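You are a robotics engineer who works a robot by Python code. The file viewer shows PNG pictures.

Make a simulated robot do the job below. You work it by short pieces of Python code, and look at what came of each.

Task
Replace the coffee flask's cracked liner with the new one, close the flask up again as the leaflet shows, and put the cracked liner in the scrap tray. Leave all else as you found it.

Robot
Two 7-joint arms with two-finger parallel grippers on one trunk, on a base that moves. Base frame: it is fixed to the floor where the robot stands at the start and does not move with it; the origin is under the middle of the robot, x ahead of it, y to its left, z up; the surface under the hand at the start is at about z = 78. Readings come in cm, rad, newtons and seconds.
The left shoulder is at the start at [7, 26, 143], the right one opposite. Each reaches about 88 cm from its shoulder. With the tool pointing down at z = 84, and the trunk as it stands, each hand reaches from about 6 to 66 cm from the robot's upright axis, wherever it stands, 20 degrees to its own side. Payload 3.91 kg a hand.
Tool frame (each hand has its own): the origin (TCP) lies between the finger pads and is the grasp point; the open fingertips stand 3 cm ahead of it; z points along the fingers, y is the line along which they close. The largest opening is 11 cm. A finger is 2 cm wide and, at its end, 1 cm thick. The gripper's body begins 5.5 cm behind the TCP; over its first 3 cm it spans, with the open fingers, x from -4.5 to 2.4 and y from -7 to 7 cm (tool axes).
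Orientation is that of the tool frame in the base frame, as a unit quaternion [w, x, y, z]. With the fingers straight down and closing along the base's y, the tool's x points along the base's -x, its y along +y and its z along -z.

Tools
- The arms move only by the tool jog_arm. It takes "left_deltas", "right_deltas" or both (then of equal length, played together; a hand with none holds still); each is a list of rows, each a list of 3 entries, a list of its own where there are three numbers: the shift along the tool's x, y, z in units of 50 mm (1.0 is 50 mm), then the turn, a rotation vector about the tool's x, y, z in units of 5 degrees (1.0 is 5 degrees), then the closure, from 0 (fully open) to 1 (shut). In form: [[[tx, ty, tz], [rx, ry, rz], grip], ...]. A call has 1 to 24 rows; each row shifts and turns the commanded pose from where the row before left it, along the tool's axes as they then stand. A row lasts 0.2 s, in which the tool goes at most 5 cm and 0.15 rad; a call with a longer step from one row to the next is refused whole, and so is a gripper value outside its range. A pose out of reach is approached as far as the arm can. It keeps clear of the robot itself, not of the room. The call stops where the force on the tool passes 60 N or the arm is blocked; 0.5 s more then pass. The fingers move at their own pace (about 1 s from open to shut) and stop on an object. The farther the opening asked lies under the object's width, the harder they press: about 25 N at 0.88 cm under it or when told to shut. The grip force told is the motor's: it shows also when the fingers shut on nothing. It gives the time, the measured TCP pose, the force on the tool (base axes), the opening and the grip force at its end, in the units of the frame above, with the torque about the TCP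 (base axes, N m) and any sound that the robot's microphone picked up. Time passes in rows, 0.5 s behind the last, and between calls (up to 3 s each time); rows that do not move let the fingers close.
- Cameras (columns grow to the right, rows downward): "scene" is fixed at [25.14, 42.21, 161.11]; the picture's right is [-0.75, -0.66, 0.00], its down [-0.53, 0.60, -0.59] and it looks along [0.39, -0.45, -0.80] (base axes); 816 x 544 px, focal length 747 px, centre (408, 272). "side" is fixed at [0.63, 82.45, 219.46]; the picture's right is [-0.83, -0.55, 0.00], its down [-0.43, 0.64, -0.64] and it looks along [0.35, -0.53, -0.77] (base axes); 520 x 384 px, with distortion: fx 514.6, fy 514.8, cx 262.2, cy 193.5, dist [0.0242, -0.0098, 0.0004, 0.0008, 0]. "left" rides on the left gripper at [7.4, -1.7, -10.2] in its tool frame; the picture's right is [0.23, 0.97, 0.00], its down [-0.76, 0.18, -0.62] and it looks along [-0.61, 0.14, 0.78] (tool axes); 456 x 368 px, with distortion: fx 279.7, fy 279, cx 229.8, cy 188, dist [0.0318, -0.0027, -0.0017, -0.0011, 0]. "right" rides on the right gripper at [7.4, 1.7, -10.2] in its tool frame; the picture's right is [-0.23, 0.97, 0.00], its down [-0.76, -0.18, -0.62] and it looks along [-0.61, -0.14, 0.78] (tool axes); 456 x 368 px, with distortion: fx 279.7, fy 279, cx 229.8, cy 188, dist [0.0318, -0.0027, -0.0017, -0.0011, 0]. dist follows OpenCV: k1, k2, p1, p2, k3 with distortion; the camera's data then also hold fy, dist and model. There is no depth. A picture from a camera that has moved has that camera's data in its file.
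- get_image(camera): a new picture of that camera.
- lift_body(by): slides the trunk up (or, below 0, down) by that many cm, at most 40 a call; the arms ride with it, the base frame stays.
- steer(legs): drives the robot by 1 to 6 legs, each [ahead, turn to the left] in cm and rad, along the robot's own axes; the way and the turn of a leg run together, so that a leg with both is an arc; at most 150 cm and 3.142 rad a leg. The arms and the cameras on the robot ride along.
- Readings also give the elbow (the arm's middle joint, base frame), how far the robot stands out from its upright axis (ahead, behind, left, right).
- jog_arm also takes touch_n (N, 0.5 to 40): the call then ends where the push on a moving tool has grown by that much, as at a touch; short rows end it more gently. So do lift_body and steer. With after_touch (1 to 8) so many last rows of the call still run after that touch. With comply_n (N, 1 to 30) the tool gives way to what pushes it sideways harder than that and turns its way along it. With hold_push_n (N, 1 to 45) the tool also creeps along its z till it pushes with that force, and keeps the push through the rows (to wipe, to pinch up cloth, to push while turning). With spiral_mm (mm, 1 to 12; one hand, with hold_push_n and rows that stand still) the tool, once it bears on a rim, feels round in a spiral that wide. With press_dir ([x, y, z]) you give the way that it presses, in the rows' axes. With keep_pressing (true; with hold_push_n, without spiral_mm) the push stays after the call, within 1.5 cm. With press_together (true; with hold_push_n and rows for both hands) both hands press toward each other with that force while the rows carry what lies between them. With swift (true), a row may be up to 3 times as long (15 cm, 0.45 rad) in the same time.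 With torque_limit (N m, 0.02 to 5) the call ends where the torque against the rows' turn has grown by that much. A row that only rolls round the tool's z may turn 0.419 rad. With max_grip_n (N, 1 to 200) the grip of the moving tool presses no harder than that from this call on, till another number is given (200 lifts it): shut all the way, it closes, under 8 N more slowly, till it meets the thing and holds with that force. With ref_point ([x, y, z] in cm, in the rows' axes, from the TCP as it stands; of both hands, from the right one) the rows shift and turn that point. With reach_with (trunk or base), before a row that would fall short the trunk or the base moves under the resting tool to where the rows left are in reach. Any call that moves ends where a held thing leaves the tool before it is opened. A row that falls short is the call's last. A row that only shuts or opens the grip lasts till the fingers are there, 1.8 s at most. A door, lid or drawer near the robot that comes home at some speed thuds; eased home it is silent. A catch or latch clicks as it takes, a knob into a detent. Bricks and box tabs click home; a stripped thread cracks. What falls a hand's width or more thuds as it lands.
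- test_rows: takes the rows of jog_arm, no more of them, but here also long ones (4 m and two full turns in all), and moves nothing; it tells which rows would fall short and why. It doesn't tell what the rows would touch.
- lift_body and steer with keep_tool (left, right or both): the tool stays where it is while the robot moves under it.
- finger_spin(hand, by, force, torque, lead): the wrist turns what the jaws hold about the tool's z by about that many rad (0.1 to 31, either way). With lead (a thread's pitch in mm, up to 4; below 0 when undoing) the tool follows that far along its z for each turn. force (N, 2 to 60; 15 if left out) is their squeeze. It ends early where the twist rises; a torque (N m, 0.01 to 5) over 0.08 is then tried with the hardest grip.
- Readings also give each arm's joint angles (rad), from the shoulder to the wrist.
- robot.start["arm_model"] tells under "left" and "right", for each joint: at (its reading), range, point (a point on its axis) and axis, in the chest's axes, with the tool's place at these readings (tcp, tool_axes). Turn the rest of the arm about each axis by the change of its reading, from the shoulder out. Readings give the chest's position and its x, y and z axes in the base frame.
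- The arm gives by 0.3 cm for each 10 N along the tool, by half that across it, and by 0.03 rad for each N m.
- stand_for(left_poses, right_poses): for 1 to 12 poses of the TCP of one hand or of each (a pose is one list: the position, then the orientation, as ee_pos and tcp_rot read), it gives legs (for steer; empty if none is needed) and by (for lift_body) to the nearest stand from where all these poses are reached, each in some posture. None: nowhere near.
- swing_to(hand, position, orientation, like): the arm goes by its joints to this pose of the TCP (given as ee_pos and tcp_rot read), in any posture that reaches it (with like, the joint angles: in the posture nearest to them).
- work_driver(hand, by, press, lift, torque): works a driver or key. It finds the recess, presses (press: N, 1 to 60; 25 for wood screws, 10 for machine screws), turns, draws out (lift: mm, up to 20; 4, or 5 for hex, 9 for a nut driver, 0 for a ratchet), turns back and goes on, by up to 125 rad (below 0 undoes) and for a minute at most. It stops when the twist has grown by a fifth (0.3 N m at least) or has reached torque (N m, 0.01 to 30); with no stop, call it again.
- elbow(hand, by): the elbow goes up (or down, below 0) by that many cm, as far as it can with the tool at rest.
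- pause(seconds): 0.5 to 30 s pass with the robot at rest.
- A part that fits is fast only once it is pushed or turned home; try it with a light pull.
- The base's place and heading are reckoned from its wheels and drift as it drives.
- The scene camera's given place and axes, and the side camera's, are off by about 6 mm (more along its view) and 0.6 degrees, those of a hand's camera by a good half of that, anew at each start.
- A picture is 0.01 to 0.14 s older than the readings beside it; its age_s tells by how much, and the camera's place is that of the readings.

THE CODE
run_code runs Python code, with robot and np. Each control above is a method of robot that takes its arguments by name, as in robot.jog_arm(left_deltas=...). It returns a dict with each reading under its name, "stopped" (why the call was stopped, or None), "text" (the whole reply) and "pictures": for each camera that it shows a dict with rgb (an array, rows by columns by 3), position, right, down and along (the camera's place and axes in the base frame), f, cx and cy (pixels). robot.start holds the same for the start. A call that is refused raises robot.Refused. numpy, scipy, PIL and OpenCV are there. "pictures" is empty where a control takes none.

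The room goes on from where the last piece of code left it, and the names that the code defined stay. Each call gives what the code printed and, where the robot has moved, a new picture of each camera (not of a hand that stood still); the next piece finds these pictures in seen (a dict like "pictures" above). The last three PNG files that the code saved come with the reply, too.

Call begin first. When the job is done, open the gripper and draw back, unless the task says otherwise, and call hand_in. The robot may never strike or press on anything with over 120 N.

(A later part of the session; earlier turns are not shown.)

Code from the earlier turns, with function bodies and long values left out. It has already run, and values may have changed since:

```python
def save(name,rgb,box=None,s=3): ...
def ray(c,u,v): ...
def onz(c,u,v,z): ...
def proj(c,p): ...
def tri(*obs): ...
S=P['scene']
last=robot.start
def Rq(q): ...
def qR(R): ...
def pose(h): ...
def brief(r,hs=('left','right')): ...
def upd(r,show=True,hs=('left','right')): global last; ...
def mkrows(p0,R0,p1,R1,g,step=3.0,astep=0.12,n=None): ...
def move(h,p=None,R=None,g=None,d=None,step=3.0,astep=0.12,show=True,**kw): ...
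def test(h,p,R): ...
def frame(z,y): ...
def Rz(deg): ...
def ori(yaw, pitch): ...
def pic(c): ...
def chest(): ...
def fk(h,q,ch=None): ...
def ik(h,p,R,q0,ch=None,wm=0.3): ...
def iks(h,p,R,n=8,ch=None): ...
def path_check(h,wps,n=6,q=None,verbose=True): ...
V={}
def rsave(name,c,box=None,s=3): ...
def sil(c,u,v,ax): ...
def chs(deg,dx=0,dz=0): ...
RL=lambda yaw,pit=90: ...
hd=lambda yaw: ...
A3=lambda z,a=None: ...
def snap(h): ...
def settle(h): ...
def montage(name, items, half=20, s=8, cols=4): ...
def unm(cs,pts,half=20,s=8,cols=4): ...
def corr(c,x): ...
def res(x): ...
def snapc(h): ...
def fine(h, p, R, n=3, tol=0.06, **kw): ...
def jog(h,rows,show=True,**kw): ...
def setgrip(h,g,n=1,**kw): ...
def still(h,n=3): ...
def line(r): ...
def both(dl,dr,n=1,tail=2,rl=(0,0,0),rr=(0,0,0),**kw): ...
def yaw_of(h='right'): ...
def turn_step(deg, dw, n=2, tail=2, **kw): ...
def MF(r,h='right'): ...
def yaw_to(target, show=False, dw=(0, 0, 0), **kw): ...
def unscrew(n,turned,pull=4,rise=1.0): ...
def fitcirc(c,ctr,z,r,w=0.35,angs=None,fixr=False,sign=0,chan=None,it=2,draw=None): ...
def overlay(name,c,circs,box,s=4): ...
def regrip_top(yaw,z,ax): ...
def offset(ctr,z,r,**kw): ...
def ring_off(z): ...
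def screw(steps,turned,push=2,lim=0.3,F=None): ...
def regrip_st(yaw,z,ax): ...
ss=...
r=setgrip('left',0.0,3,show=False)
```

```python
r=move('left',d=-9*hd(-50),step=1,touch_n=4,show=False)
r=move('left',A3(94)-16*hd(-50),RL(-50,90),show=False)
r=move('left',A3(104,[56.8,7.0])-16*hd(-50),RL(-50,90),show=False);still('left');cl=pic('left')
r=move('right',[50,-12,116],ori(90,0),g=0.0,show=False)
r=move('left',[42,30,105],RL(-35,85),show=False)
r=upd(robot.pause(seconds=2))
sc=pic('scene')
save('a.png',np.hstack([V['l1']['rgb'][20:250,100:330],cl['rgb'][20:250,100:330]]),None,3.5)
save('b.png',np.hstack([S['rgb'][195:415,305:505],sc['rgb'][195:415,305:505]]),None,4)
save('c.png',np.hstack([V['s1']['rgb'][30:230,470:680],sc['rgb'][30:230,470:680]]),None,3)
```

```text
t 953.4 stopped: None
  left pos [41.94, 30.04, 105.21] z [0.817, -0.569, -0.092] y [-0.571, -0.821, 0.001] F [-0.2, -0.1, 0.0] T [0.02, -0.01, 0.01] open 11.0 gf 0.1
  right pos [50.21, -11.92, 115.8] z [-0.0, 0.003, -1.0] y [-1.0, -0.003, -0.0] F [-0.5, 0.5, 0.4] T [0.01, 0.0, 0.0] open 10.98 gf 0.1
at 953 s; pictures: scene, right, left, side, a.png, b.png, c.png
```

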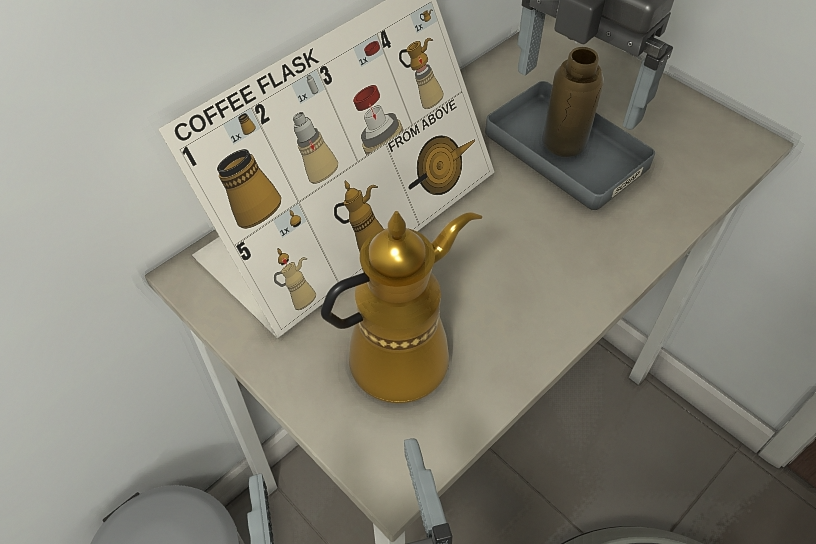

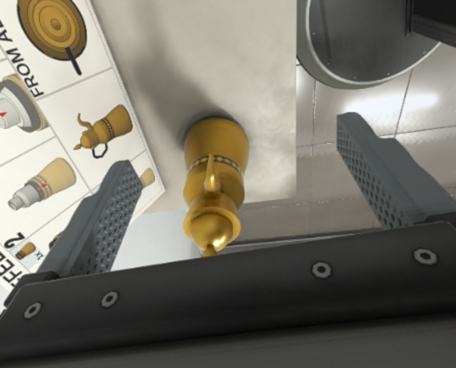

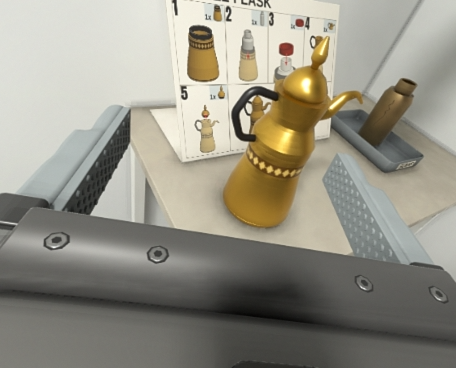

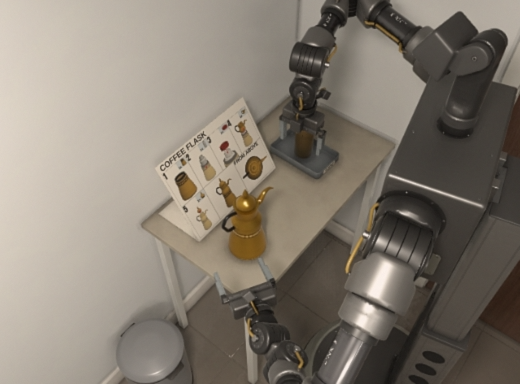

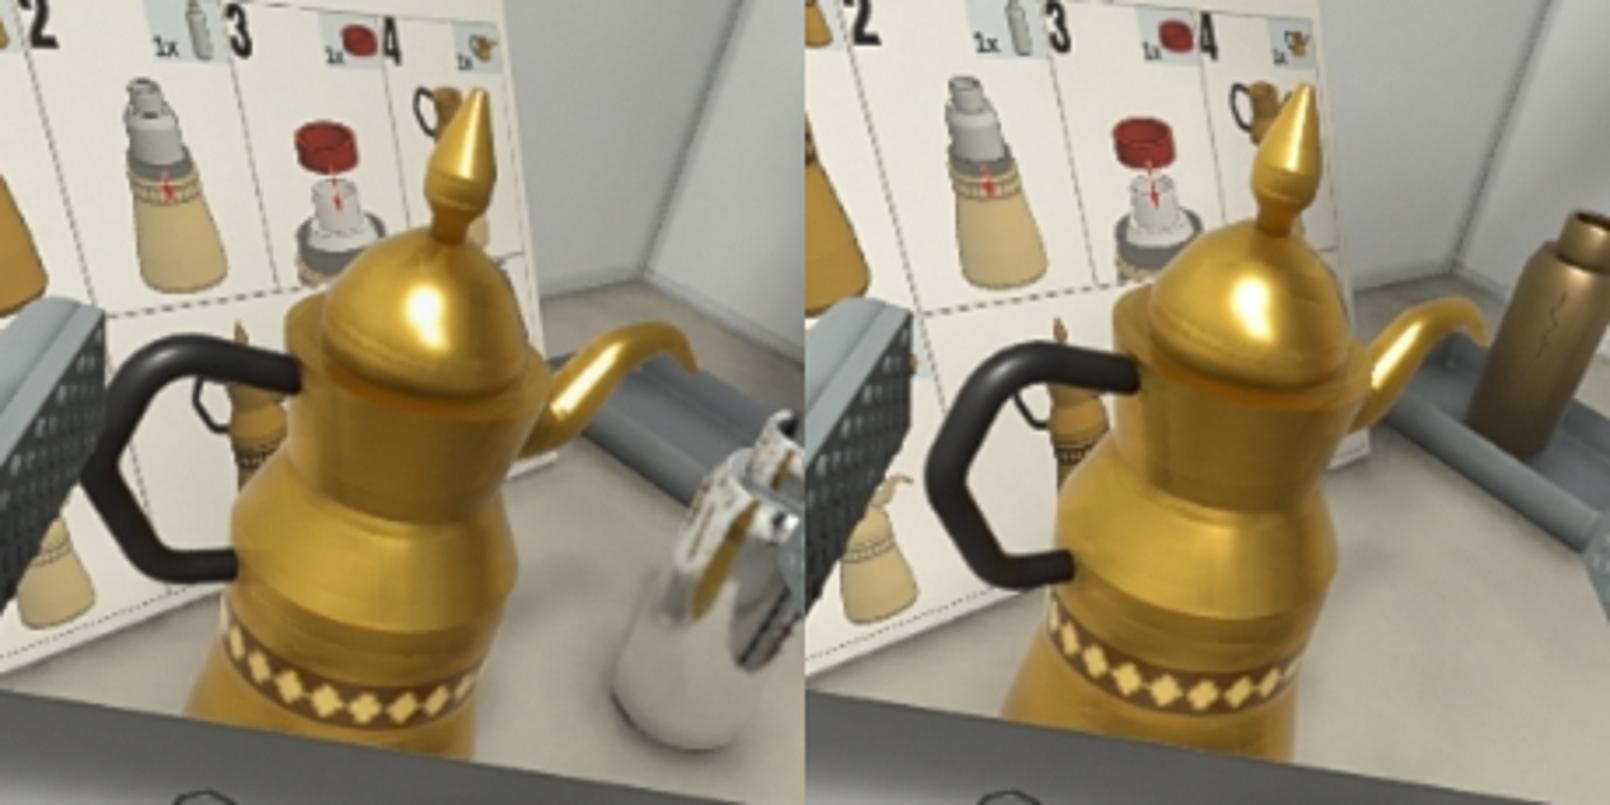

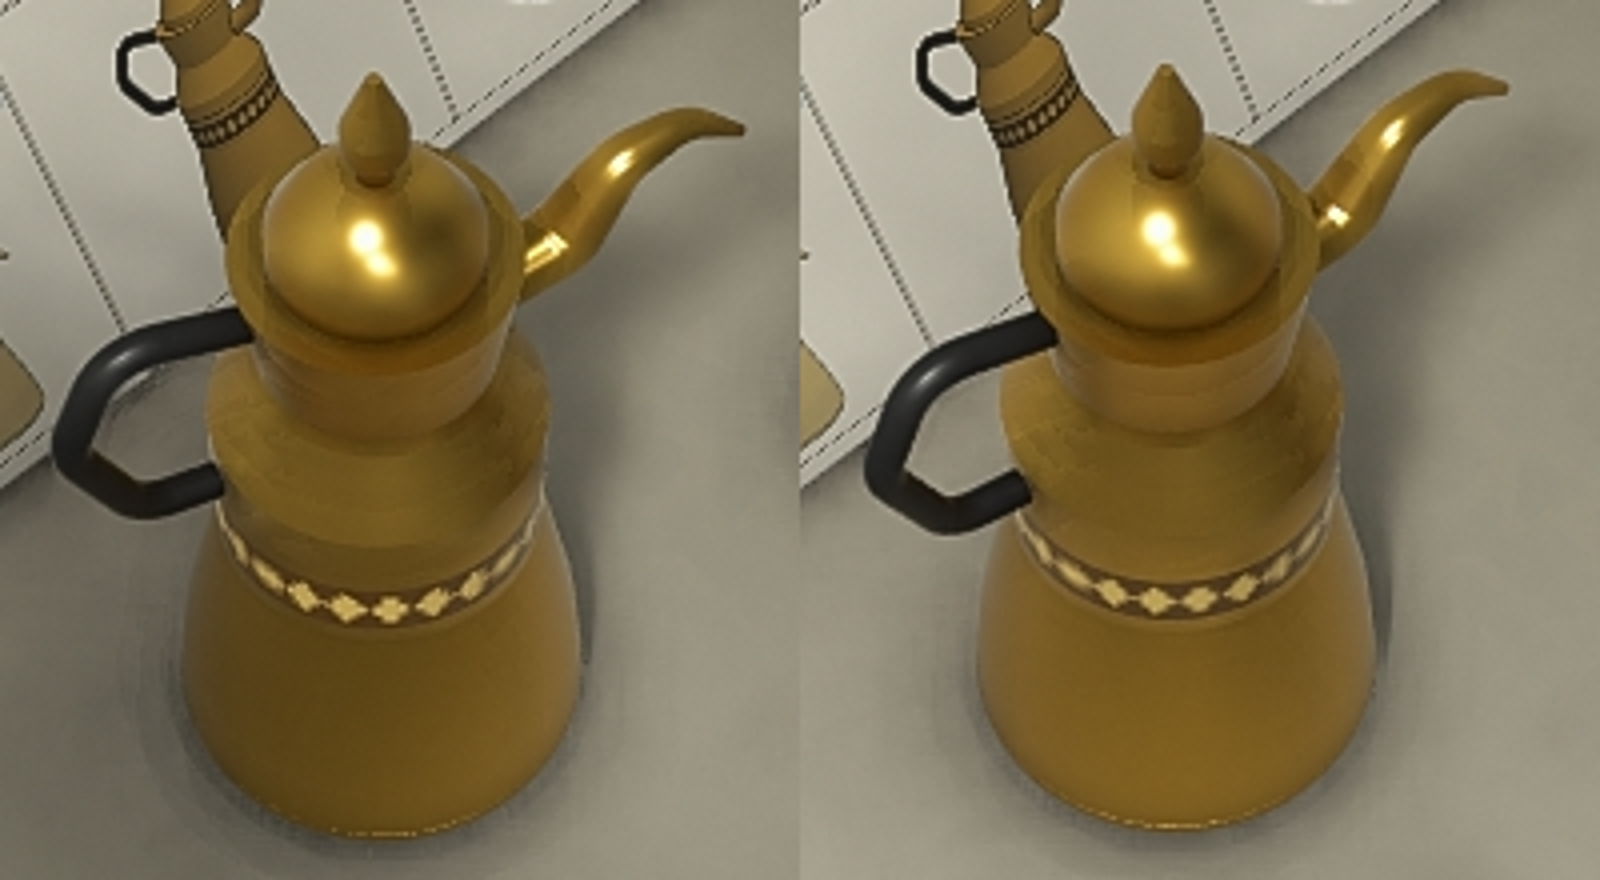

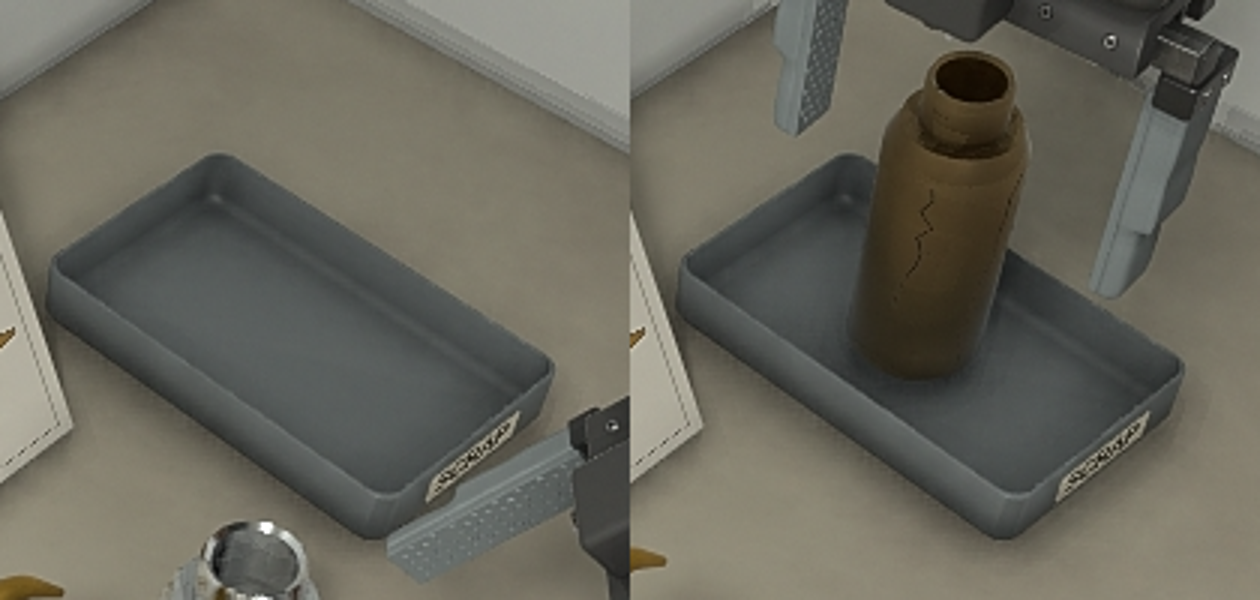

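Request:
hand_in()

```text
Handed in.
```

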